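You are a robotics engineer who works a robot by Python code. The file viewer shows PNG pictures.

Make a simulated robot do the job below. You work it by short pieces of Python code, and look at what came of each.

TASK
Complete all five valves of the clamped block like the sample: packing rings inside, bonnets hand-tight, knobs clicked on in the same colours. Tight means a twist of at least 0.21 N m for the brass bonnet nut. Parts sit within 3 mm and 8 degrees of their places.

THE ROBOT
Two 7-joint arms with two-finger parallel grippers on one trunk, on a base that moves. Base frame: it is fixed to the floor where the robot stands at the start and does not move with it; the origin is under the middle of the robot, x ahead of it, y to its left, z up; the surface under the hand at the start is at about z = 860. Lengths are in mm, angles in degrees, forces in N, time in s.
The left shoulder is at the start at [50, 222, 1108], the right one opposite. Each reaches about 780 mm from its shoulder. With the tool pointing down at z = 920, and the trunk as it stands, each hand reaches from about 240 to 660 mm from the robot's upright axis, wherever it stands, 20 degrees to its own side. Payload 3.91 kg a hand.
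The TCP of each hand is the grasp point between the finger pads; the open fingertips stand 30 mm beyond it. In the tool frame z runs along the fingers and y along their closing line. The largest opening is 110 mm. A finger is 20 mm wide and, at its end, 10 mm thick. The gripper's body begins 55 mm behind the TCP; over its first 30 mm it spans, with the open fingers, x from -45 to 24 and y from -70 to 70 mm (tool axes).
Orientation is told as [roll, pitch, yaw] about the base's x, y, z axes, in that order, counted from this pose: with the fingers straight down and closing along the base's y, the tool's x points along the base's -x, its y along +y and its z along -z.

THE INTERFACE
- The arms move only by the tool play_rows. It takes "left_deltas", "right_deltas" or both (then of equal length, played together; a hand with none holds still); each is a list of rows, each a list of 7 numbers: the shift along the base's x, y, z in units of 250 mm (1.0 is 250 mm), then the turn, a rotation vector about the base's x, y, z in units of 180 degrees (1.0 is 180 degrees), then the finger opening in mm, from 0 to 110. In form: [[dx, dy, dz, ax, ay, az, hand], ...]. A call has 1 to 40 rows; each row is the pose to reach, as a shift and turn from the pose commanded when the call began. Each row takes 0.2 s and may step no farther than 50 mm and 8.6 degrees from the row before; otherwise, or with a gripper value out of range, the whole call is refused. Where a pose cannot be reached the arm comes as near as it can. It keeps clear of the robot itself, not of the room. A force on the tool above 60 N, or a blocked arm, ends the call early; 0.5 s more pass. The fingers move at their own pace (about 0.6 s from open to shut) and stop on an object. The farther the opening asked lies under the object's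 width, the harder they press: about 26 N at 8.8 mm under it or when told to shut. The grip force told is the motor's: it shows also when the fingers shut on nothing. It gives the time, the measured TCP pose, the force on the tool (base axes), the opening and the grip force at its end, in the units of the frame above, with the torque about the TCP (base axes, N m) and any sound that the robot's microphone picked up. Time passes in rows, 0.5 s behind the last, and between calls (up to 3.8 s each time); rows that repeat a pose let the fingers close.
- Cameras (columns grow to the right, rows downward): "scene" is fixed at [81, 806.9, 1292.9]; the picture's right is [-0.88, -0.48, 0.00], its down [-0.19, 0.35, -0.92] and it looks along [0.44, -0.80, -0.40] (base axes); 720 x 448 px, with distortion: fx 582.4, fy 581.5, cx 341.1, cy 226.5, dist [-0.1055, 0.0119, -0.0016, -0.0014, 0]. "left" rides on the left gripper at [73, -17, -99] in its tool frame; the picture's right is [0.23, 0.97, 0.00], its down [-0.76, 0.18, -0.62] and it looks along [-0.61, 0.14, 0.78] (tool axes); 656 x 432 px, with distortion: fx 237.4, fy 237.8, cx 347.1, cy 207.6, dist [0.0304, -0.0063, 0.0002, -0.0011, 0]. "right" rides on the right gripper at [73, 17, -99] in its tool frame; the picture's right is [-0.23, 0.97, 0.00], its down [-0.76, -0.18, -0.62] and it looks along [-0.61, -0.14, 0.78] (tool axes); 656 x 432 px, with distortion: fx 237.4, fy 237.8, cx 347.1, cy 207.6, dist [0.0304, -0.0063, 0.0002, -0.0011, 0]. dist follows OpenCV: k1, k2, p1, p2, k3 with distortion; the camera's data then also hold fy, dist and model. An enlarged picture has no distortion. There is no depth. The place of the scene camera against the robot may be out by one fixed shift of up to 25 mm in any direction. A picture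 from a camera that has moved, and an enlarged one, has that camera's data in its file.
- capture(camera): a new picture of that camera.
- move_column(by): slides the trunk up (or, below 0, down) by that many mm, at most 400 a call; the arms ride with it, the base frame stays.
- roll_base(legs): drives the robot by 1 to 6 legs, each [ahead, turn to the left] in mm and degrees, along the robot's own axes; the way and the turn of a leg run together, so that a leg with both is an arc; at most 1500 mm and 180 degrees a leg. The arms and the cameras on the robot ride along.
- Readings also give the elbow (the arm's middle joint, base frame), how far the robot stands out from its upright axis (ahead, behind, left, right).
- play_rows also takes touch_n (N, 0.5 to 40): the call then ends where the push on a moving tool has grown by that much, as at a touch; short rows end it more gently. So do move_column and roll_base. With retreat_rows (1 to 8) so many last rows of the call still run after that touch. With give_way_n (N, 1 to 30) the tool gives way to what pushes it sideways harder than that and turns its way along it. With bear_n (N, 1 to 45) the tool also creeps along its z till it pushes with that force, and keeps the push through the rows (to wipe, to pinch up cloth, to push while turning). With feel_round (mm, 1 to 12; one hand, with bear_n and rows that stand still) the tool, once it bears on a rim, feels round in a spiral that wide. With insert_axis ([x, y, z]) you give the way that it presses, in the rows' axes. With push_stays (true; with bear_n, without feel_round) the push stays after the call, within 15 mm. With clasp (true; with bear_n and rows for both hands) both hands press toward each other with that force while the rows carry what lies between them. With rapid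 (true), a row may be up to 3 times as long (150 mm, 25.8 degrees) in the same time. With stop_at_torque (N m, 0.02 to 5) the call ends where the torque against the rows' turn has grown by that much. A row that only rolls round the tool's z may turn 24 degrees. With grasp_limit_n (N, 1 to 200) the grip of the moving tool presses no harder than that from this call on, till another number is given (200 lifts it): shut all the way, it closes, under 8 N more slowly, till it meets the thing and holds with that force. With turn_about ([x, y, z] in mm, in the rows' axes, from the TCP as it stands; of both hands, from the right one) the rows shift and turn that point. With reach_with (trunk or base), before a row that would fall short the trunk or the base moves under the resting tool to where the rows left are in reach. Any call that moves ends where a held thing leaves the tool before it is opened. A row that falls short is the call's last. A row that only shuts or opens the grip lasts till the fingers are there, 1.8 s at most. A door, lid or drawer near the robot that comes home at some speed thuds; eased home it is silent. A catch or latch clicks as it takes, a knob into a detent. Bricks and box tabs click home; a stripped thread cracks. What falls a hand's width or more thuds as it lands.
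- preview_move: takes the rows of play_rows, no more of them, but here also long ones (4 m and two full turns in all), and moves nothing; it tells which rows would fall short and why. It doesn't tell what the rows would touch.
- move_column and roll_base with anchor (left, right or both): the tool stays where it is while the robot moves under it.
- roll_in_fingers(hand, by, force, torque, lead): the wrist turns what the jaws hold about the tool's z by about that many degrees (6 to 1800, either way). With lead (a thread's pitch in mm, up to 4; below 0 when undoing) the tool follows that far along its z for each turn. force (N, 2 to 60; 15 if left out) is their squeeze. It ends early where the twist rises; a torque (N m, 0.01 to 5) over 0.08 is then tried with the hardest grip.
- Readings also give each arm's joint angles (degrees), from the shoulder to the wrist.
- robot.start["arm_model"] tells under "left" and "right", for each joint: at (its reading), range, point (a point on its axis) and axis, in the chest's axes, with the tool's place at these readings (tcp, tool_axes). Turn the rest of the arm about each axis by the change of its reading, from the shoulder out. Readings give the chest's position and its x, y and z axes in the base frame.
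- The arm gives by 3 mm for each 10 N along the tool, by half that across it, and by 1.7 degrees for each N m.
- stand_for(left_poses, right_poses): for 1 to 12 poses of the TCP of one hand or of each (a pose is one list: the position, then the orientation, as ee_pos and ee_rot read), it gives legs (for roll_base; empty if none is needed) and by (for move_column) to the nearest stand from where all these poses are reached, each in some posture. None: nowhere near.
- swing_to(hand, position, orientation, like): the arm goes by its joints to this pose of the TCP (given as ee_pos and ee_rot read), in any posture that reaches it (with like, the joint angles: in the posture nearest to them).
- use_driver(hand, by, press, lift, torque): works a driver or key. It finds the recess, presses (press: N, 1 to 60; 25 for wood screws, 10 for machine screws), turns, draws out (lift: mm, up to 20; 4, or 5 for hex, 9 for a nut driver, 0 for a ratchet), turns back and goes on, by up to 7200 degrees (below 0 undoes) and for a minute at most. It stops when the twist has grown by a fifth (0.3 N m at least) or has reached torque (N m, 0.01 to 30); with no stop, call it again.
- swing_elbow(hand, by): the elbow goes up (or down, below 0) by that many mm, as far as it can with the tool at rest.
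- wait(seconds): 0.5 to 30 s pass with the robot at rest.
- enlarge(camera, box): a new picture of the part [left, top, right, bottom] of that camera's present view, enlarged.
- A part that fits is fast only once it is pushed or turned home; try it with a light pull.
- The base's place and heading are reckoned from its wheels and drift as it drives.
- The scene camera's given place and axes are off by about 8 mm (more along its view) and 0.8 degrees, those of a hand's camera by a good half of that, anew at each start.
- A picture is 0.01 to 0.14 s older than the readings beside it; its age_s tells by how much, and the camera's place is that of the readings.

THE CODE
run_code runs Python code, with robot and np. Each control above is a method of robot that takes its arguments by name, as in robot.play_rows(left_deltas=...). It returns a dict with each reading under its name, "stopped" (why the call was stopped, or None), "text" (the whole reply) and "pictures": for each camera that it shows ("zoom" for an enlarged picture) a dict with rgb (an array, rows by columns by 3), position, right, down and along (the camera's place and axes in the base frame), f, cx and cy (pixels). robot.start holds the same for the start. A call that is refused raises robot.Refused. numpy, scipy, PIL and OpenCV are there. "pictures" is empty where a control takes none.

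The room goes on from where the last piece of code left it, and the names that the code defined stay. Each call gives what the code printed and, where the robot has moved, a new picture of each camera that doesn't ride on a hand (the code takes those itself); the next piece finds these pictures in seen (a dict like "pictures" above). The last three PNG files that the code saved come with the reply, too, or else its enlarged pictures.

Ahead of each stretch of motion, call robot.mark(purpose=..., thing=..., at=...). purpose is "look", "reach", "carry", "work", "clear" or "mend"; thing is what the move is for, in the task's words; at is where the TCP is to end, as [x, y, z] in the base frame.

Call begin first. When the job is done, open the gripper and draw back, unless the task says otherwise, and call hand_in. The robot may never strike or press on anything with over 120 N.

Request:
begin()

```text
The code runs in /workdir/runs/start0.
time_s: 0.0
left_ee_pos: [348.9, 202.3, 1202.7]
left_ee_rot: [-0.1, -0.1, 0.1]
left_wrist_force: [-0.3, 0.5, 0.1]
left_torque: [-0.02, 0.03, -0.01]
left_finger_gap: 110.0
left_gripper_force: 0.0
left_joint angles: [-23.2, 139.5, 58.0, 98.3, 138.5, -101.2, 48.4]
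left_elbow: [151.0, 400.4, 1322.9]
right_ee_pos: [387.1, -114.5, 1160.9]
right_ee_rot: [0.0, 0.0, 0.0]
right_wrist_force: [0.7, -0.5, 0.4]
right_torque: [0.03, -0.03, -0.01]
right_finger_gap: 110.0
right_gripper_force: 0.1
right_joint angles: [113.7, 29.8, -73.7, 93.8, -65.4, 115.2, -107.4]
right_elbow: [293.3, -351.7, 1222.3]
trunk travel left (down, up): [-350.0, 132.0]
robot x, y, heading: [3.5, 3.3, -0.0]
stands out: [432.0, 293.0, 476.0, 421.0]
chest position: [0.3, -0.3, 1108.0]
chest axes: [[1.0, 0.0, 0.0], [0.0, 1.0, 0.0], [0.0, 0.0, 1.0]]
at 0 s; pictures: scene
```

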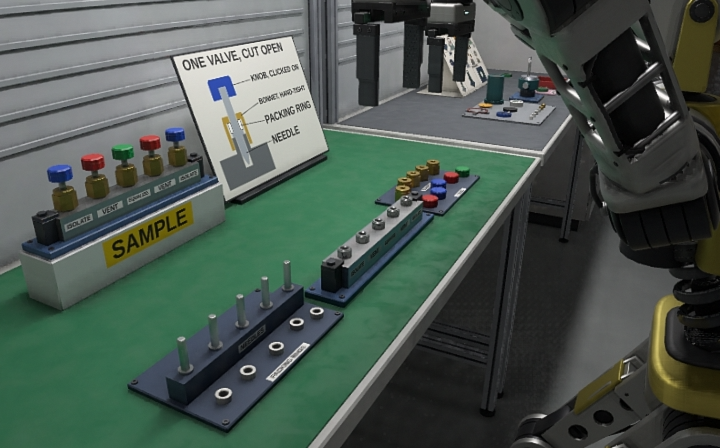

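```python
from PIL import Image
import cv2
print(robot.start.keys())
print(robot.start['arm_model'])
def save(p,name):
    Image.fromarray(np.asarray(p['rgb']).astype(np.uint8)).save(name)
r=robot.enlarge(camera='scene',box=[160,25,340,205]); save(r['pictures']['zoom'],'a.png')
r=robot.capture(camera='left'); print(r['text']); L0=r['pictures']['left']; save(L0,'b.png')
r=robot.capture(camera='right'); R0=r['pictures']['right']; save(R0,'c.png')
print({k:v for k,v in L0.items() if k!='rgb'})
print({k:v for k,v in R0.items() if k!='rgb'})
S0=robot.start['pictures']['scene']
print({k:v for k,v in S0.items() if k!='rgb'})
```

```text
dict_keys(['stopped', 'text', 'time_s', 'left_ee_pos', 'left_ee_rot', 'left_wrist_force', 'left_torque', 'left_finger_gap', 'left_gripper_force', 'left_joint angles', 'left_elbow', 'right_ee_pos', 'right_ee_rot', 'right_wrist_force', 'right_torque', 'right_finger_gap', 'right_gripper_force', 'right_joint angles', 'right_elbow', 'trunk travel left (down, up)', 'robot x, y, heading', 'stands out', 'chest position', 'chest axes', 'pictures', 'arm_model'])
{'left': {'at': [-23.16, 139.5, 58.04, 98.27, 138.5, -101.17, 48.36], 'range': [[-66.0, 170.0], [-23.0, 147.0], [-147.0, 147.0], [2.0, 144.0], [-164.0, 164.0], [-115.0, 115.0], [-172.0, 172.0]], 'point': [[50.0, 157.8, 0.0], [50.0, 222.2, 0.0], [76.7, 280.2, 62.4], [153.1, 402.6, 214.0], [221.2, 346.2, 246.7], [349.1, 202.8, 284.8], [349.1, 202.8, 229.8]], 'axis': [[0.0, -1.0, 0.0], [0.9194, 0.0, -0.3934], [-0.2991, -0.6495, -0.6991], [0.6448, 0.4025, -0.6498], [-0.653, 0.7319, -0.1947], [-0.7461, -0.6658, -0.0002], [-0.0009, 0.0006, 1.0]], 'slides': [False, False, False, False, False, False, False], 'tcp': [349.3, 202.7, 94.8], 'tool_axes': [[-1.0, -0.0018, -0.0009], [-0.0018, 1.0, -0.0006], [0.0009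, -0.0006, -1.0]]}, 'right': {'at': [113.69, 29.8, -73.66, 93.78, -65.35, 115.16, -107.4], 'range': [[-66.0, 170.0], [-23.0, 147.0], [-147.0, 147.0], [2.0, 144.0], [-164.0, 164.0], [-115.0, 115.0], [-172.0, 172.0]], 'point': [[50.0, -157.8, 0.0], [50.0, -222.2, 0.0], [120.9, -266.6, 31.1], [293.0, -353.5, 112.7], [334.2, -282.7, 159.5], [387.2, -113.6, 242.8], [387.2, -113.5, 187.8]], 'axis': [[0.0, -1.0, 0.0], [0.4018, 0.0, -0.9157], [0.7947, -0.4969, 0.3486], [-0.5135, -0.2441, 0.8226], [0.2706, 0.8637, 0.4252], [-0.9543, 0.299, 0.0], [0.0001, 0.0, -1.0]], 'slides': [False, False, False, False, False, False, False], 'tcp': [387.2, -113.5, 52.8], 'tool_axes': [[-1.0, 0.0, -0.0001], [0.0, 1.0, 0.0], [0.0001, 0.0, -1.0]]}}
taken
{'position': array([ 275.9,  185.5, 1301.5]), 'right': array([-2.289e-01,  9.734e-01,  9.000e-04]), 'down': array([0.7615, 0.1785, 0.6231]), 'along': array([ 0.6063,  0.1433, -0.7822]), 'f': 237.4, 'cx': 347.1, 'cy': 207.6, 'fy': 237.8, 'dist': array([ 0.0304, -0.0063,  0.0002, -0.0011,  0.    ]), 'model': 'radial', 'age_s': 0.056}
{'position': array([ 314.7,  -96.2, 1258.9]), 'right': array([ 2.271e-01,  9.739e-01, -8.000e-04]), 'down': array([ 0.7617, -0.177 ,  0.6232]), 'along': array([ 0.6069, -0.1421, -0.782 ]), 'f': 237.4, 'cx': 347.1, 'cy': 207.6, 'fy': 237.8, 'dist': array([ 0.0304, -0.0063,  0.0002, -0.0011,  0.    ]), 'model': 'radial', 'age_s': 0.046}
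{'position': array([  81. ,  806.9, 1292.9]), 'right': array([-0.8781, -0.4785,  0.    ]), 'down': array([-0.1916,  0.3517, -0.9163]), 'along': array([ 0.4384, -0.8046, -0.4005]), 'f': 582.4, 'cx': 341.1, 'cy': 226.5, 'fy': 581.5, 'dist': array([-0.1055,  0.0119, -0.0016, -0.0014,  0.    ]), 'model': 'radial', 'age_s': 0.029}
at 0 s; pictures: a.png, b.png, c.png
```

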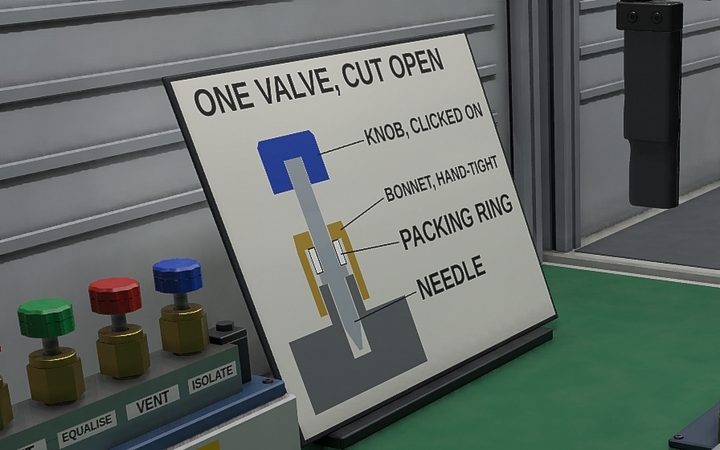

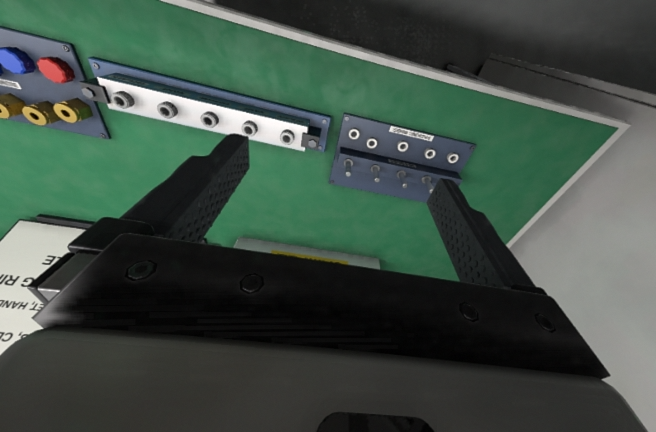

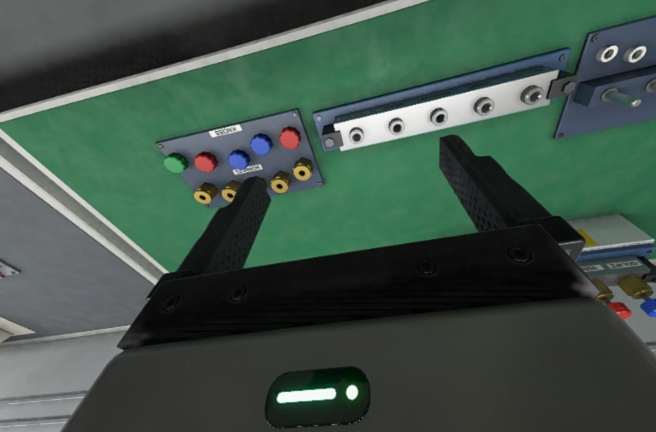

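```python
Z={}
def zoom(cam,box,name=None):
    r=robot.enlarge(camera=cam,box=box); p=r['pictures']['zoom']
    if name: save(p,name); Z[name]=p
    return p
p=zoom('scene',[10,115,230,315],'a.png')
print({k:v for k,v in p.items() if k!='rgb'}, p['rgb'].shape)
p=zoom('scene',[120,250,350,440],'b.png')
p=zoom('scene',[300,150,490,310],'c.png')
```

```text
{'position': array([  81. ,  806.9, 1292.9]), 'right': array([-0.8781, -0.4785,  0.    ]), 'down': array([-0.1916,  0.3517, -0.9163]), 'along': array([ 0.4384, -0.8046, -0.4005]), 'f': 1260.3, 'cx': 852.1, 'cy': 250.1, 'age_s': 0.029} (450, 720, 3)
at 0 s; pictures: a.png, b.png, c.png
```

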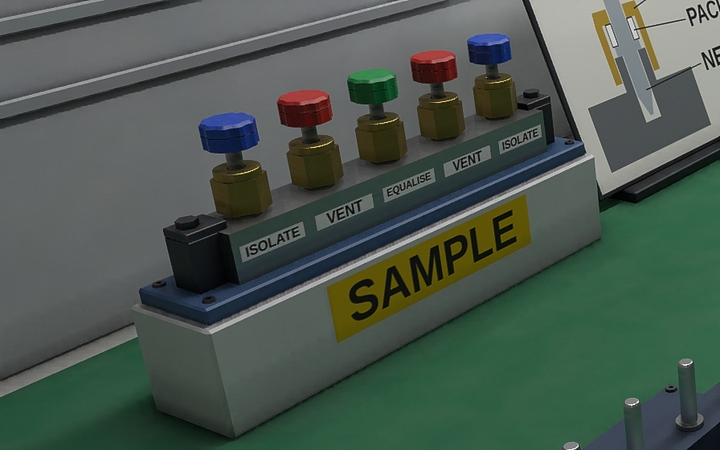

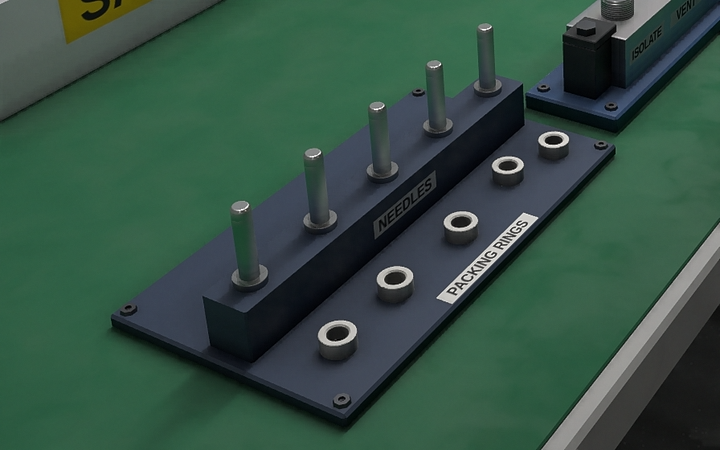

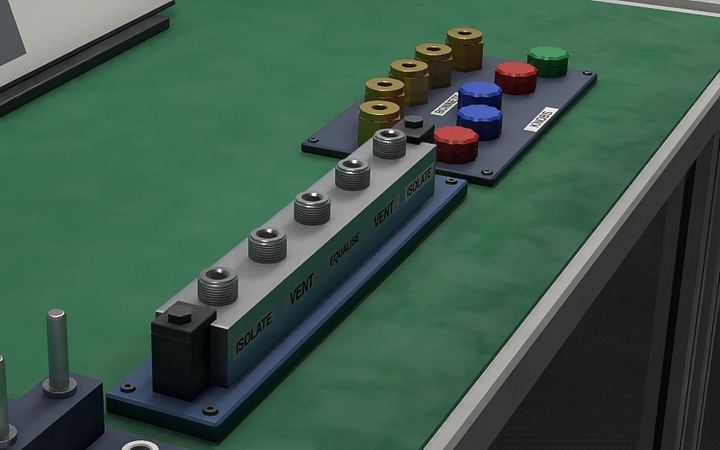

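```python
p=zoom('scene',[190,65,300,190],'a.png')
p=zoom('scene',[150,320,270,415],'b.png')
p=zoom('scene',[380,150,490,220],'c.png')
```

```text
at 0 s; pictures: a.png, b.png, c.png
```

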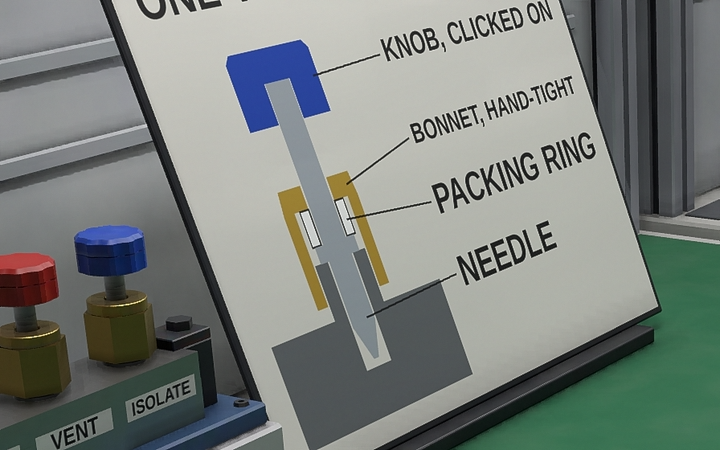

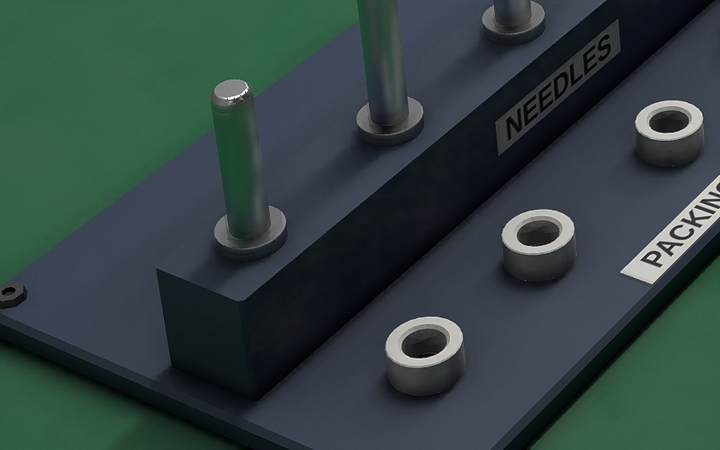

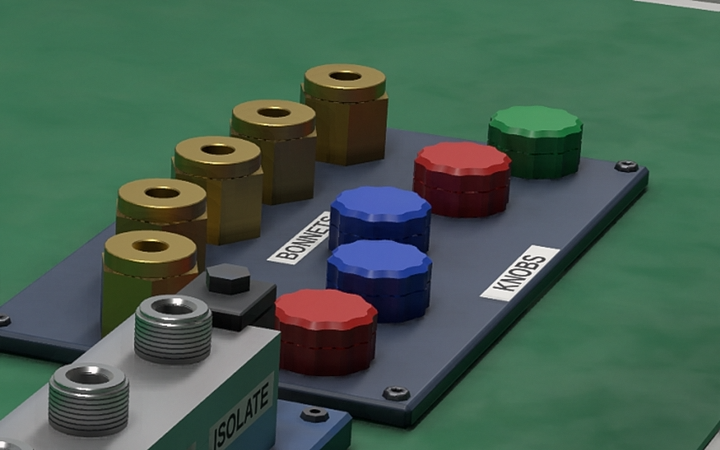

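```python
p=zoom('left',[320,100,490,210],'L_tray.png')
p=zoom('left',[80,50,340,170],'L_block.png')
p=zoom('right',[150,100,330,215],'R_tray.png')
```

```text
at 0 s; pictures: L_tray.png, L_block.png, R_tray.png
```

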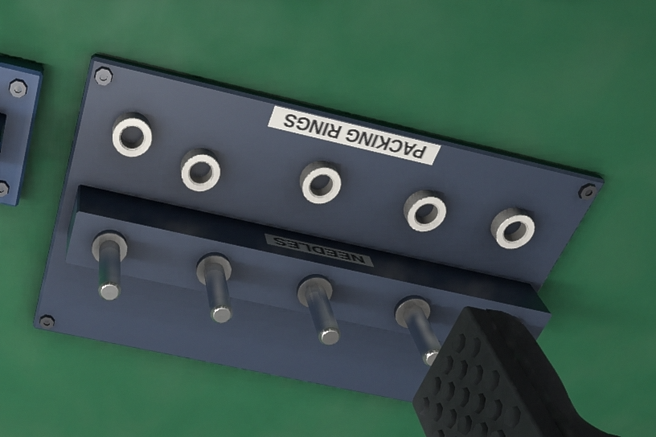

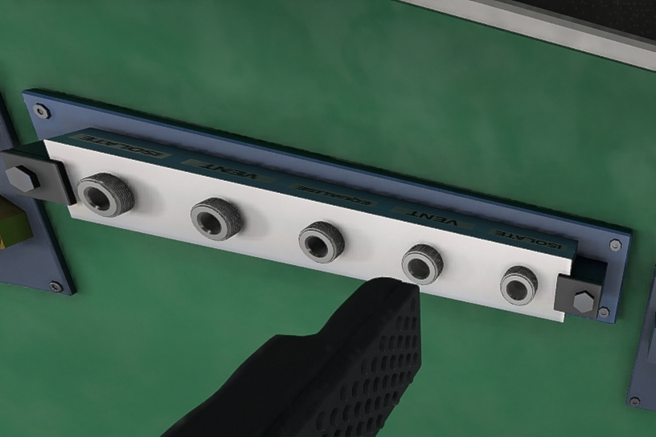

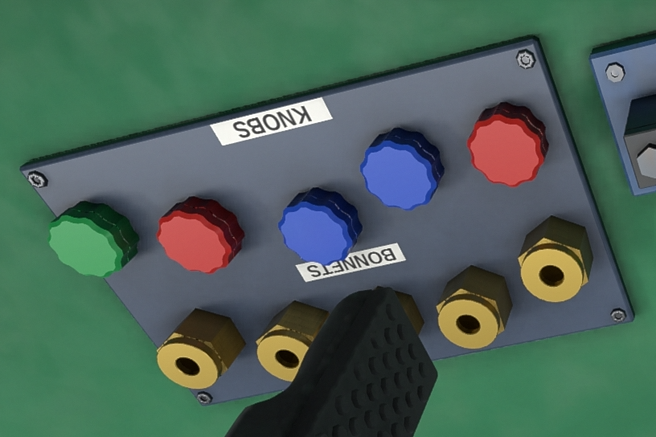

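```python
p=zoom('right',[310,40,590,170],'R_block.png')
p=zoom('scene',[300,150,490,310],'S_block.png')
p=zoom('scene',[120,250,350,440],'S_tray.png')
Z['S_knobs']=zoom('scene',[380,150,490,220])
def ray(p,uv):
    x=(uv[0]-p['cx'])/p['f']; y=(uv[1]-p['cy'])/p.get('fy',p['f'])
    if 'dist' in p and p['dist'] is not None:
        K=np.array([[p['f'],0,p['cx']],[0,p.get('fy',p['f']),p['cy']],[0,0,1]])
        x,y=cv2.undistortPoints(np.array([[uv]],float),K,np.array(p['dist']))[0,0]
    d=x*p['right']+y*p['down']+p['along']
    return np.array(p['position'],float),d/np.linalg.norm(d)
def tri(obs):
    A=np.zeros((3,3));b=np.zeros(3); rs=[]
    for p,uv in obs:
        o,d=ray(p,uv); M=np.eye(3)-np.outer(d,d); A+=M; b+=M@o; rs.append((o,M))
    X=np.linalg.solve(A,b)
    return X,[round(float(np.linalg.norm(M@(X-o))),1) for o,M in rs]
def atz(p,uv,z):
    o,d=ray(p,uv); return o+d*(z-o[2])/d[2]
np.set_printoptions(precision=2,suppress=True,linewidth=160)
for a,b in zip([(131,135),(200,173),(320,185),(426,214),(513,232)],[(553,139),(507,164),(460,220),(394,277),(337,333)]):
    print('ring',tri([(Z['L_tray.png'],a),(Z['S_tray.png'],b)]))
for a,b in zip([(109,292),(221,314),(329,337),(432,358)],[(485,27),(434,64),(377,105),(313,152)]):
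    print('needle',tri([(Z['L_tray.png'],a),(Z['S_tray.png'],b)]))
for a,b in zip([(99,196),(211,220),(319,244),(422,267),(518,287)],[(389,135),(352,165),(312,198),(267,235),(218,275)]):
    print('boss',tri([(Z['L_block.png'],a),(Z['S_block.png'],b)]))
for a,b in zip([(86,243),(195,239),(314,232),(397,174),(506,150)],[(535,121),(462,157),(380,203),(379,257),(324,307)]):
    print('knob',tri([(Z['R_tray.png'],a),(Z['S_knobs'],b)]))
for a,b in zip([(188,365),(287,358),(468,323),(551,275)],[(345,75),(273,112),(162,192),(150,246)]):
    print('bonnet',tri([(Z['R_tray.png'],a),(Z['S_knobs'],b)]))
```

```text
ring (array([432.13, 234.99, 877.1 ]), [1.8, 1.8])
ring (array([441.49, 271.6 , 878.23]), [2.6, 2.6])
ring (array([433.71, 329.91, 878.97]), [2.7, 2.7])
ring (array([435.19, 386.05, 879.77]), [3.2, 3.2])
ring (array([433.72, 432.42, 879.93]), [3.7, 3.7])
needle (array([478.66, 235.04, 940.86]), [3.6, 3.6])
needle (array([477.75, 287.11, 941.66]), [3.6, 3.6])
needle (array([477.21, 338.89, 942.78]), [4.0, 4.0])
needle (array([476.85, 390.04, 943.02]), [4.2, 4.2])
boss (array([ 451.85, -120.96,  916.19]), [0.2, 0.2])
boss (array([451.07, -59.32, 916.96]), [0.3, 0.3])
boss (array([450.06,   2.78, 918.24]), [1.0, 1.0])
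boss (array([449.49,  64.27, 919.  ]), [1.5, 1.5])
boss (array([448.56, 124.01, 919.66]), [1.5, 1.5])
knob (array([ 442.08, -433.51,  885.27]), [0.3, 0.3])
knob (array([ 451.75, -381.94,  885.42]), [0.4, 0.4])
knob (array([ 461.54, -326.34,  884.03]), [0.6, 0.6])
knob (array([ 443.58, -275.3 ,  884.26]), [0.7, 0.7])
knob (array([ 443.4 , -223.37,  884.61]), [1.3, 1.3])
bonnet (array([ 509.33, -418.35,  896.8 ]), [1.1, 1.1])
bonnet (array([ 517.12, -367.75,  896.02]), [1.1, 1.1])
bonnet (array([ 518.05, -270.43,  895.93]), [1.2, 1.2])
bonnet (array([ 501.83, -221.87,  895.37]), [1.5, 1.5])
at 0 s; pictures: R_block.png, S_block.png, S_tray.png
```

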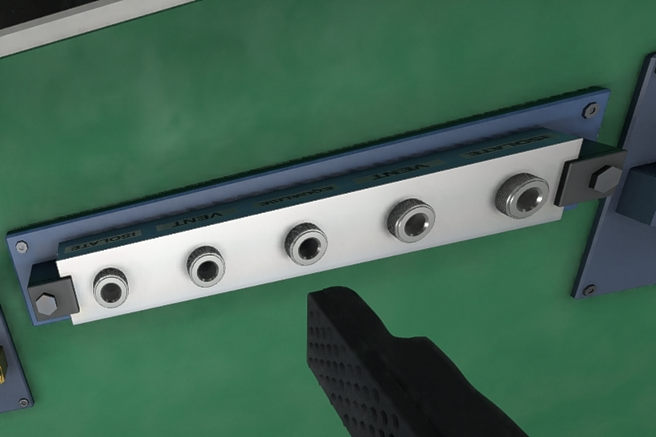

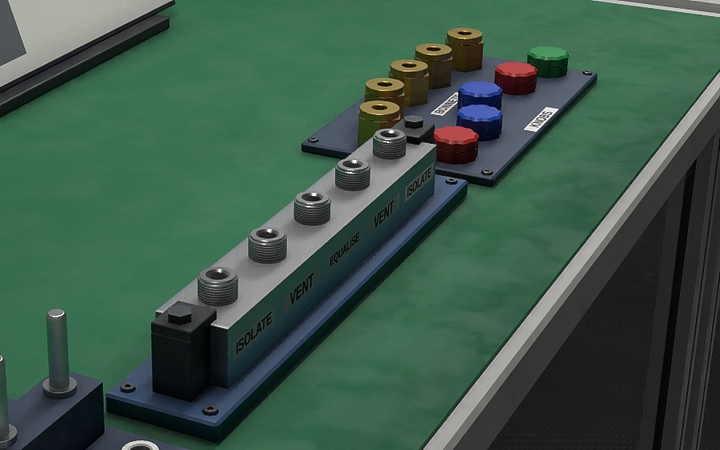

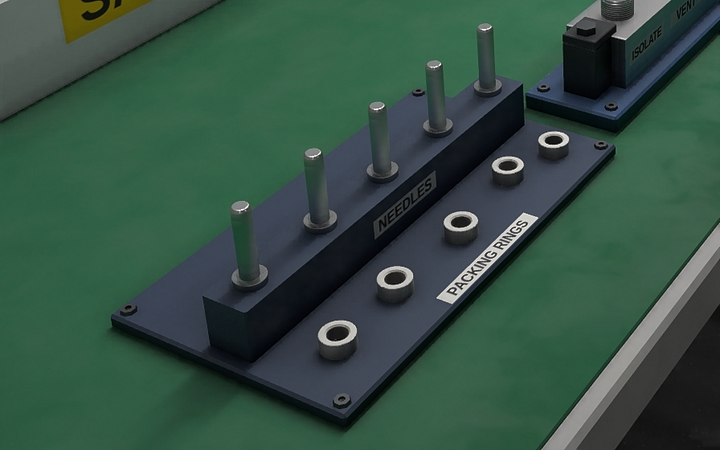

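```python
r=robot.capture(camera='right'); print({k:v for k,v in r.items() if k!='pictures'}); print(r['pictures']['right']['position'])
p=zoom('left',[130,120,290,260],'Lf1.png')
p=zoom('left',[400,165,560,305],'Lf2.png')
p=zoom('right',[170,165,330,305],'Rf1.png')
print({k:v for k,v in p.items() if k!='rgb'})
```

```text
{'stopped': None, 'text': 'taken', 'taken': ''}
[ 314.7  -96.2 1258.9]
{'position': array([ 314.7,  -96.2, 1258.9]), 'right': array([ 0.23,  0.97, -0.  ]), 'down': array([ 0.76, -0.18,  0.62]), 'along': array([ 0.61, -0.14, -0.78]), 'f': 746.1, 'cx': 628.2, 'cy': 133.4, 'age_s': 0.046}
at 0 s; pictures: Lf1.png, Lf2.png, Rf1.png
```

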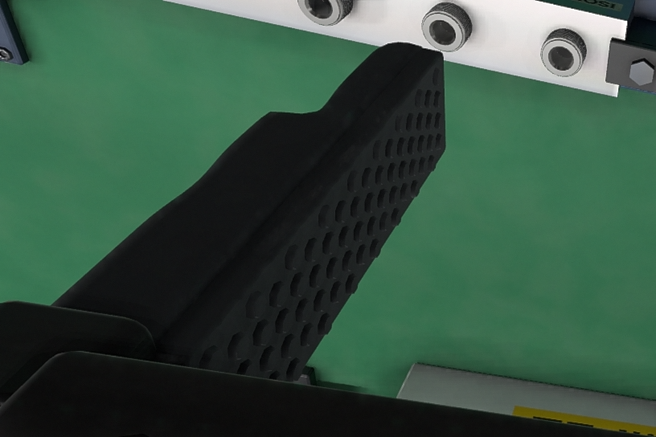

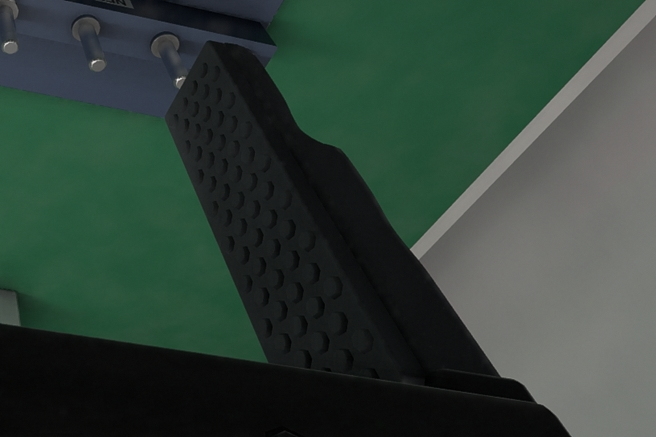

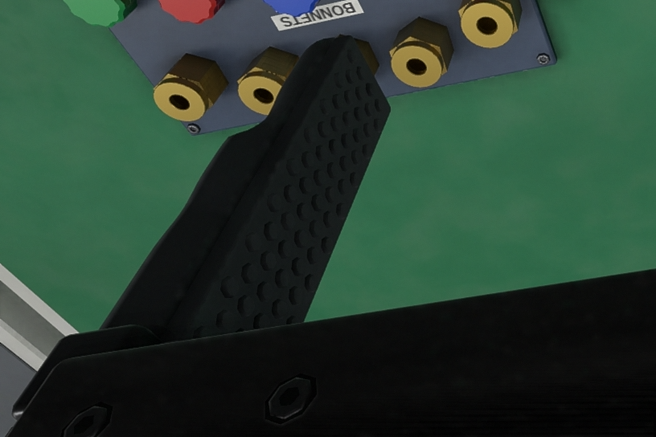

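```python
from scipy.spatial.transform import Rotation as Rot
from scipy.optimize import least_squares
from scipy import ndimage as ndi
R0T=np.diag([-1.,1.,-1.])
def Rtool(rpy): return Rot.from_euler('xyz',rpy,degrees=True).as_matrix()@R0T
def camR(p):
    M=np.array([p['right'],p['down'],p['along']],float).T
    u,s,vt=np.linalg.svd(M); return u@vt
st=robot.start
for h,p in (('left',L0),('right',R0)):
    Rt=Rtool(st[h+'_ee_rot']); print(h,st[h+'_ee_pos'],st[h+'_ee_rot'],Rt.T@(p['position']-np.array(st[h+'_ee_pos'])));
    print(np.round(Rt.T@camR(p),4).T.tolist())
p=zoom('right',[425,125,585,265],'Rf2.png')
def mount_nom(h):
    s=-1 if h=='left' else 1
    a=np.radians(13.15)*s; b=np.radians(38.55)
    er=np.array([np.cos(a),np.sin(a),0]); et=np.array([-np.sin(a),np.cos(a),0]); ez=np.array([0,0,1.])
    along=-np.sin(b)*er+np.cos(b)*ez; down=-np.cos(b)*er-np.sin(b)*ez
    return np.array([73,17*s,-99.]),np.array([et,down,along]).T
def projc(p,Xc):
    x=Xc[...,0]/Xc[...,2]; y=Xc[...,1]/Xc[...,2]
    if 'dist' in p:
        k1,k2,p1,p2,k3=p['dist']; r2=x*x+y*y; g=1+k1*r2+k2*r2*r2+k3*r2**3
        x,y=x*g+2*p1*x*y+p2*(r2+2*x*x), y*g+p1*(r2+2*y*y)+2*p2*x*y
    return np.stack([p['f']*x+p['cx'],p.get('fy',p['f'])*y+p['cy']],-1)
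def rect_finger(p,t,Rm,y,sc=8):
    xs=np.arange(-22,22,1/sc); zs=np.arange(-45,40,1/sc)
    X,Zz=np.meshgrid(xs,zs); P=np.stack([X,np.full_like(X,y),Zz],-1)
    uv=projc(p,(P-t)@Rm).astype(np.float32)
    im=cv2.remap(np.asarray(p['rgb']).astype(np.float32),uv[...,0],uv[...,1],cv2.INTER_CUBIC)
    im=np.clip((im-8)*6,0,255).astype(np.uint8)
    for x in (-10,0,10): cv2.line(im,(int((x+22)*sc),0),(int((x+22)*sc),im.shape[0]),(255,0,0),1)
    for z in (0,30): cv2.line(im,(0,int((z+45)*sc)),(im.shape[1],int((z+45)*sc)),(255,0,0),1)
    return im
ims=[rect_finger(Z['Lf1.png'],*mount_nom('left'),-55),rect_finger(Z['Lf2.png'],*mount_nom('left'),55),rect_finger(Z['Rf1.png'],*mount_nom('right'),-55),rect_finger(Z['Rf2.png'],*mount_nom('right'),55)]
Image.fromarray(np.hstack(ims)).save('a.png')
```

```text
left [348.9, 202.3, 1202.7] [-0.1, -0.1, 0.1] [ 72.86 -16.85 -98.9 ]
[[0.2272, 0.9738, -0.003], [-0.7629, 0.1761, -0.622], [-0.6052, 0.1436, 0.783]]
right [387.1, -114.5, 1160.9] [0.0, 0.0, 0.0] [ 72.4  18.3 -98. ]
[[-0.227, 0.9739, 0.0008], [-0.7617, -0.1771, -0.6233], [-0.6068, -0.1421, 0.782]]
at 0 s; pictures: Rf2.png, a.png
```

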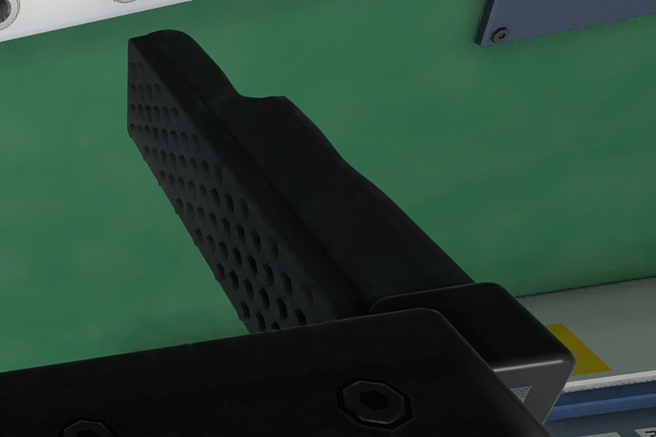

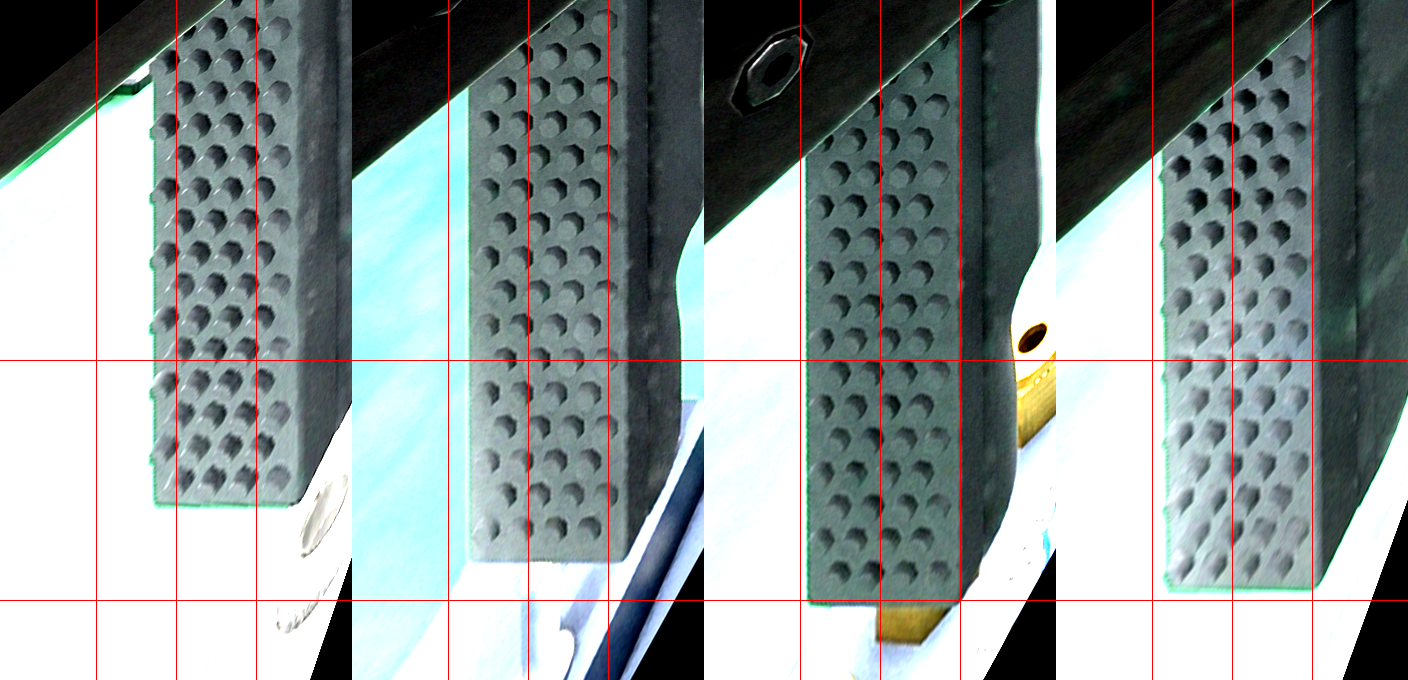

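```python
def rectF(p,t,Rm,y,sc=10,xr=(-22,22),zr=(-45,40)):
    xs=np.arange(xr[0],xr[1],1/sc); zs=np.arange(zr[0],zr[1],1/sc)
    X,Zz=np.meshgrid(xs,zs); P=np.stack([X,np.full_like(X,y),Zz],-1)
    uv=projc(p,(P-t)@Rm).astype(np.float32)
    return xs,zs,cv2.remap(np.asarray(p['rgb']).astype(np.float32),uv[...,0],uv[...,1],cv2.INTER_CUBIC)
# sharper finger views
FZ={}
FZ['L-']=[zoom('left',[165,125,275,198]),zoom('left',[155,175,265,248])]
FZ['L+']=[zoom('left',[405,172,515,245]),zoom('left',[420,222,530,295])]
FZ['R-']=[zoom('right',[190,170,300,243]),zoom('right',[180,205,290,278])]
FZ['R+']=[zoom('right',[420,128,530,201]),zoom('right',[435,170,545,243])]
def rectF2(key,t,Rm,y,sc=10):
    a=rectF(FZ[key][0],t,Rm,y,sc); b=rectF(FZ[key][1],t,Rm,y,sc)
    ma=ndi.binary_erosion(a[2].sum(-1)>0,iterations=4,border_value=1)
    im=np.where(ma[...,None],a[2],b[2]); return a[0],a[1],im
ims=[]
for key,h,y in (('L-','left',-55),('L+','left',55),('R-','right',-55),('R+','right',55)):
    xs,zs,im=rectF2(key,*mount_nom(h),y)
    ims.append(np.clip((im-8)*6,0,255).astype(np.uint8))
Image.fromarray(np.hstack(ims)).save('a.png')
```

```text
at 0 s; pictures: a.png
```

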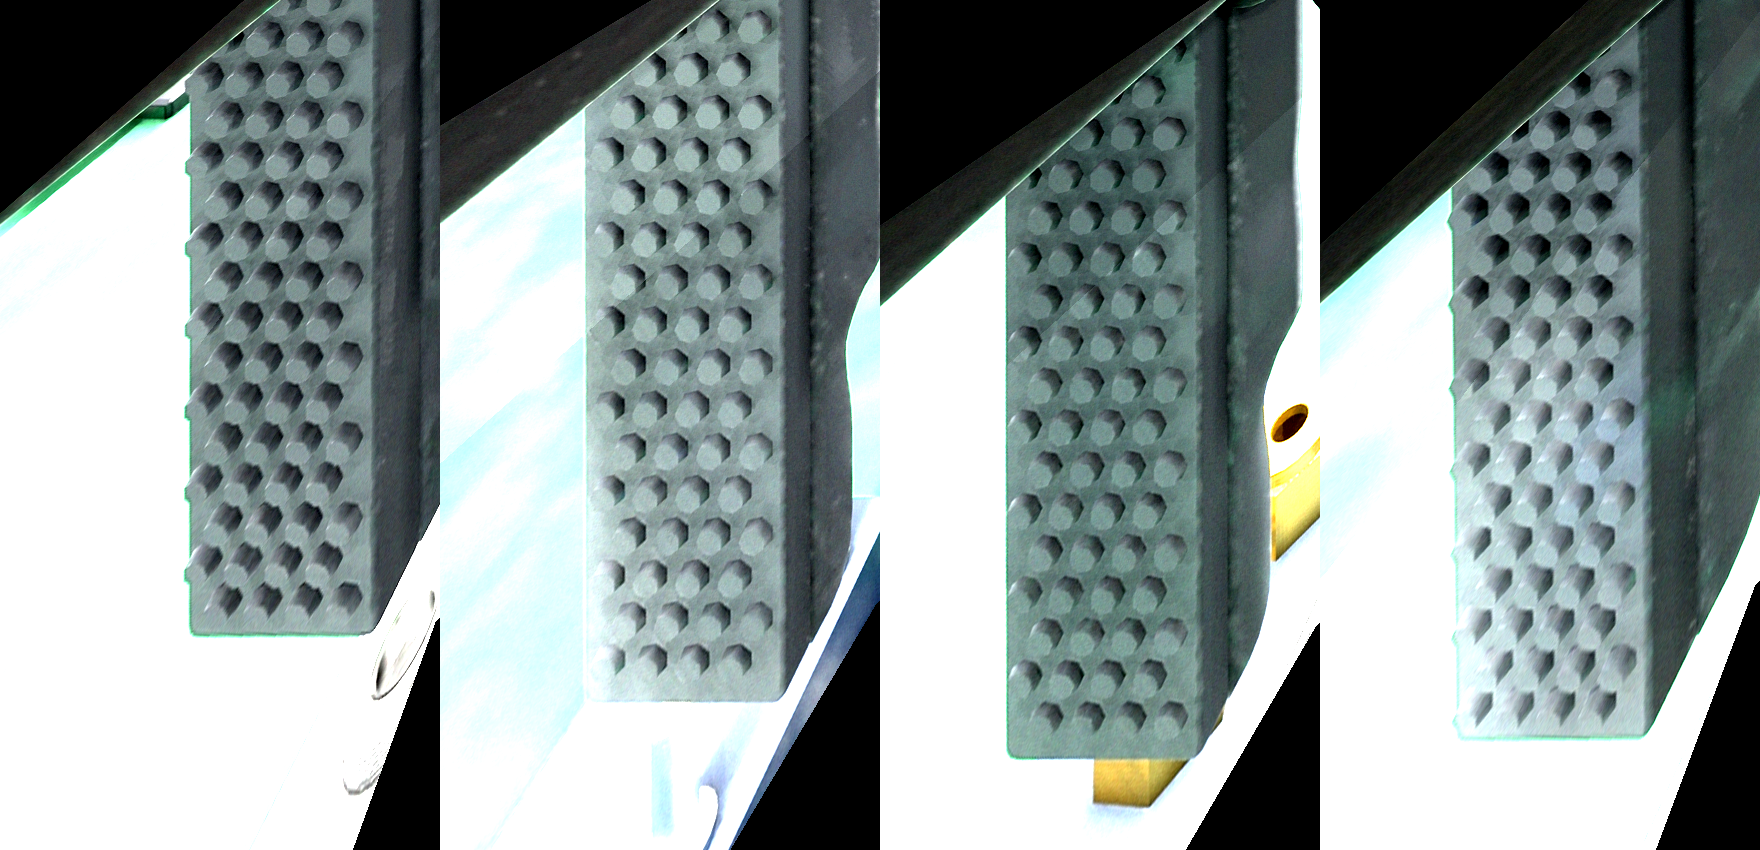

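```python
def subpk(g,i):
    if 0<i<len(g)-1:
        d=g[i-1]-2*g[i]+g[i+1]
        if d!=0: return i+0.5*(g[i-1]-g[i+1])/d
    return float(i)
guess={'L-':(190.5,373,634),'L+':(585.5-440,780.5-440,701),'R-':(1006.5-880,1197.5-880,758),'R+':(1455-1320,1643-1320,738)}
FOBS=[] # (hand, side, kind, camera ray, extra)
vis=[]
for key,h,y in (('L-','left',-55),('L+','left',55),('R-','right',-55),('R+','right',55)):
    t,Rm=mount_nom(h); xs,zs,im=rectF2(key,t,Rm,y); G=im[...,1]; uf,un,vt=guess[key]
    show=np.clip((im-8)*6,0,255).astype(np.uint8).copy()
    def add(kind,u,v,ex=None):
        P=np.array([u/10-22,y,v/10-45]); d=(P-t)@Rm; FOBS.append((h,np.sign(y),kind,d/d[2],ex)); cv2.circle(show,(int(round(u)),int(round(v))),2,(255,0,0),-1)
    # bump rows: tops of the dark crescents
    rows={'L-':(583,40.3),'L+':(644,42.4),'R-':(701,42.0),'R+':(688,41.3)}[key]
    for k in range(0,12):
        v0=rows[0]-k*rows[1]
        # far edge between bumps
        for dv in (0,):
            vv=int(v0+ (25 if (k%2==0)==(y<0) else 0))
            if ((k%2==0)==(y<0)) and vv>230:
                pr=np.log(G[vv-6:vv+7].mean(0)+1); g=-np.gradient(ndi.gaussian_filter1d(G[vv-6:vv+7].mean(0),1.2)); a=int(uf-8); i=a+np.argmax(g[a:a+16]); add('far',subpk(g,i),vv)
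        vv=int(v0+15)
        pr=G[vv-18:vv+19].mean(0); g=-np.gradient(ndi.gaussian_filter1d(pr,2)); a=int(un-7); i=a+np.argmax(g[a:a+16]); add('near',subpk(g,i),vv)
    for u in np.linspace(uf+20,un-25,6):
        u=int(u); pr=im[:,u-6:u+7].sum(-1).mean(1); g=np.gradient(ndi.gaussian_filter1d(pr,1.2)); a=int(vt-8); i=a+np.argmax(g[a:a+16]); add('tip',u,subpk(g,i))
    for k in range(0,12):
        v0=rows[0]-k*rows[1]
        pr=G[:,int(uf+60):int(un-20)].mean(1); g=-np.gradient(ndi.gaussian_filter1d(pr,2)); a=int(v0-8); i=a+np.argmax(g[a:a+20]); add('row',(uf+un)/2+20,subpk(g,i),k)
    vis.append(show)
Image.fromarray(np.hstack(vis)).save('a.png')
def fres(h,t,Rm,w,yb,z0,pz,wn):
    out=[]
    for hh,s,kind,d,ex in FOBS:
        if hh!=h: continue
        D=Rm@d; P=t+D*(s*yb-t[1])/D[1]
        sc=abs(s*55-t[1])/55
        if kind=='far': out.append((P[0]+w)/0.1*sc)
        elif kind=='near': out.append((P[0]-w)/0.15*sc)
        elif kind=='tip': out.append((P[2]-30)/0.15*sc)
        else: out.append((P[2]-(z0-pz*ex))/0.2*sc)
    return out
def mount(h,d):
    t,Rm=mount_nom(h); return t+d[:3],Rot.from_rotvec(np.radians(d[3:6])).as_matrix()@Rm
def f(x):
    r=[]
    for i,h in enumerate(('left','right')):
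        d=x[6*i:6*i+6]; r+=fres(h,*mount(h,d),*x[12:16],0); r+=list(d[:3]/4)+list(d[3:]/0.45)
    r+=[(x[13]-55.4)/0.3]
    return np.array(r)
s=least_squares(f,np.r_[np.zeros(12),9.5,55.4,24.4,4.2],loss='soft_l1')
print(s.x[:6],s.x[6:12],s.x[12:]); print(np.sqrt(np.diag(np.linalg.inv(s.jac.T@s.jac)))); print(np.std(s.fun))
FX=s.x.copy()
```

```text
[-3.01  1.2   6.43 -0.02 -0.12 -0.  ] [ 0.55  0.43 -0.68  0.19 -0.29  0.12] [ 9.7  55.37 24.42  4.19]
[0.42 0.22 0.67 0.06 0.12 0.06 0.43 0.22 0.7  0.05 0.09 0.06 0.06 0.29 0.08 0.02]
0.8186628309488688
at 0 s; pictures: a.png
```

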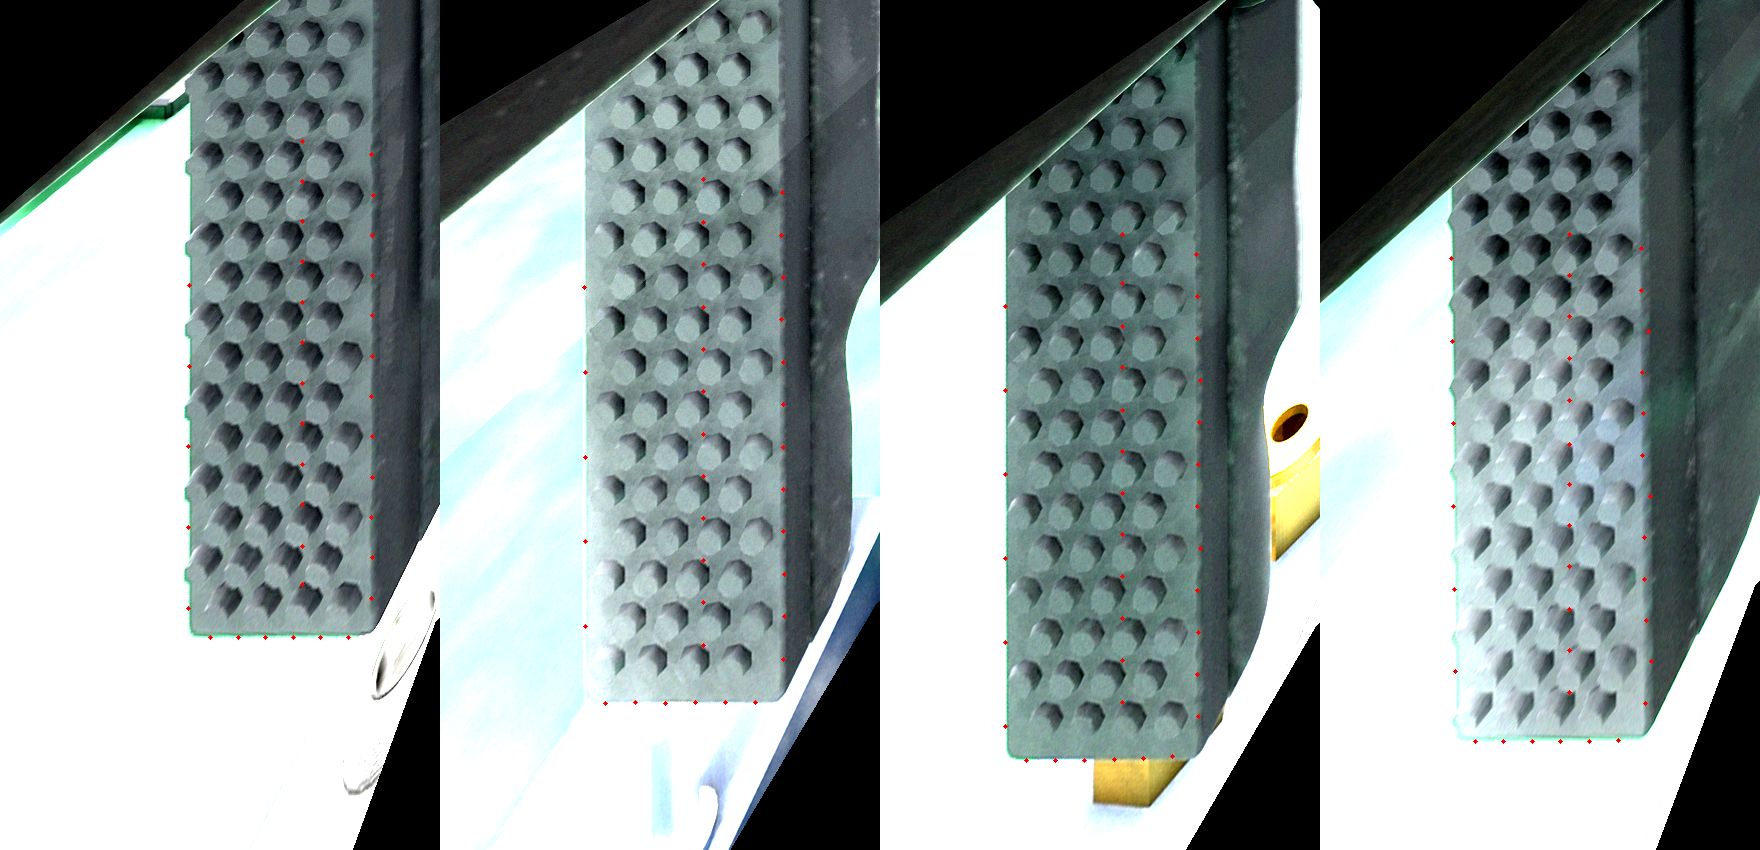

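```python
MD={'left':FX[:6].copy(),'right':FX[6:12].copy()}
SD=np.zeros(6)
def toolpose_from_pic(p):
    t,Rm=mount_nom(p['cam']); Rt=camR(p)@Rm.T; return np.array(p['position'])-Rt@t,Rt
def campose(p,md=None):
    if p['cam']=='scene':
        d=SD if md is None else md
        return np.array(p['position'])+d[:3],Rot.from_rotvec(np.radians(d[3:])).as_matrix()@camR(p)
    T,Rt=toolpose_from_pic(p); t,Rm=mount(p['cam'],MD[p['cam']] if md is None else md)
    return T+Rt@t,Rt@Rm
def proj(p,X,md=None):
    o,R=campose(p,md); return projc(p,(np.asarray(X,float)-o)@R)
def camray(p,uv):
    x=(uv[0]-p['cx'])/p['f']; y=(uv[1]-p['cy'])/p.get('fy',p['f'])
    if 'dist' in p:
        K=np.array([[p['f'],0,p['cx']],[0,p.get('fy',p['f']),p['cy']],[0,0,1]])
        x,y=cv2.undistortPoints(np.array([[uv]],float),K,np.array(p['dist']))[0,0]
    return np.array([x,y,1.])
def ray(p,uv):
    o,R=campose(p); d=R@camray(p,uv); return o,d/np.linalg.norm(d)
def zoom(cam,box,name=None):
    r=robot.enlarge(camera=cam,box=[int(round(b)) for b in box]); p=dict(r['pictures']['zoom']); p['cam']=cam
    if name: save(p,name); Z[name]=p
    return p
def cap(cam,name=None):
    p=dict(robot.capture(camera=cam)['pictures'][cam]); p['cam']=cam
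    if name: save(p,name)
    return p
for k in Z: Z[k]=dict(Z[k]); Z[k]['cam']={'L':'left','R':'right'}.get(k[0],'scene')
def zoomat(cam,X,name=None,k=6,base=None):
    b=base or cap(cam); uv=proj(b,X); H,W=b['rgb'].shape[:2]; w=W/k/2; h=H/k/2
    u=np.clip(uv[0],w,W-w); v=np.clip(uv[1],h,H-h)
    return zoom(cam,[u-w,v-h,u+w,v+h],name)
def ortho(p,C,half=16,sc=10):
    g=np.arange(-half,half,1/sc)+0.5/sc
    A,B=np.meshgrid(g,g); P=np.stack([C[0]+B,C[1]+A,np.full_like(A,C[2])],-1)   # right=+y, down=+x
    uv=proj(p,P).astype(np.float32)
    return cv2.remap(np.asarray(p['rgb']),uv[...,0],uv[...,1],cv2.INTER_CUBIC)
def cross(im):
    im=im.copy(); h,w=im.shape[:2]; cv2.line(im,(w//2,0),(w//2,h),(255,0,0),1); cv2.line(im,(0,h//2),(w,h//2),(255,0,0),1); return im
BO=[]
for a,b in zip([(99,196),(211,220),(319,244),(422,267),(518,287)],[(110,290),(207,269),(308,247),(415,223),(529,197)]):
    X,e=tri([(Z['L_block.png'],a),(Z['R_block.png'],b)]); print('boss',X,e); BO.append(X)
BO=np.array(BO)
bl=cap('left');br=cap('right');bs=cap('scene')
P0={}
rows=[]
for cam,b in (('left',bl),('right',br),('scene',bs)):
    row=[]
    for i in range(5):
        P0[cam,'boss',i]=zoomat(cam,BO[i],base=b); row.append(cross(ortho(P0[cam,'boss',i],BO[i])))
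    rows.append(np.hstack(row))
Image.fromarray(np.vstack(rows)).save('a.png')
```

```text
boss [ 453.91 -115.69  915.07] [0.2, 0.2]
boss [453.79 -55.04 915.61] [0.6, 0.6]
boss [454.56   5.35 914.64] [0.7, 0.7]
boss [454.91  66.25 914.24] [0.5, 0.5]
boss [453.56 126.1  916.34] [0.7, 0.7]
at 0 s; pictures: a.png
```

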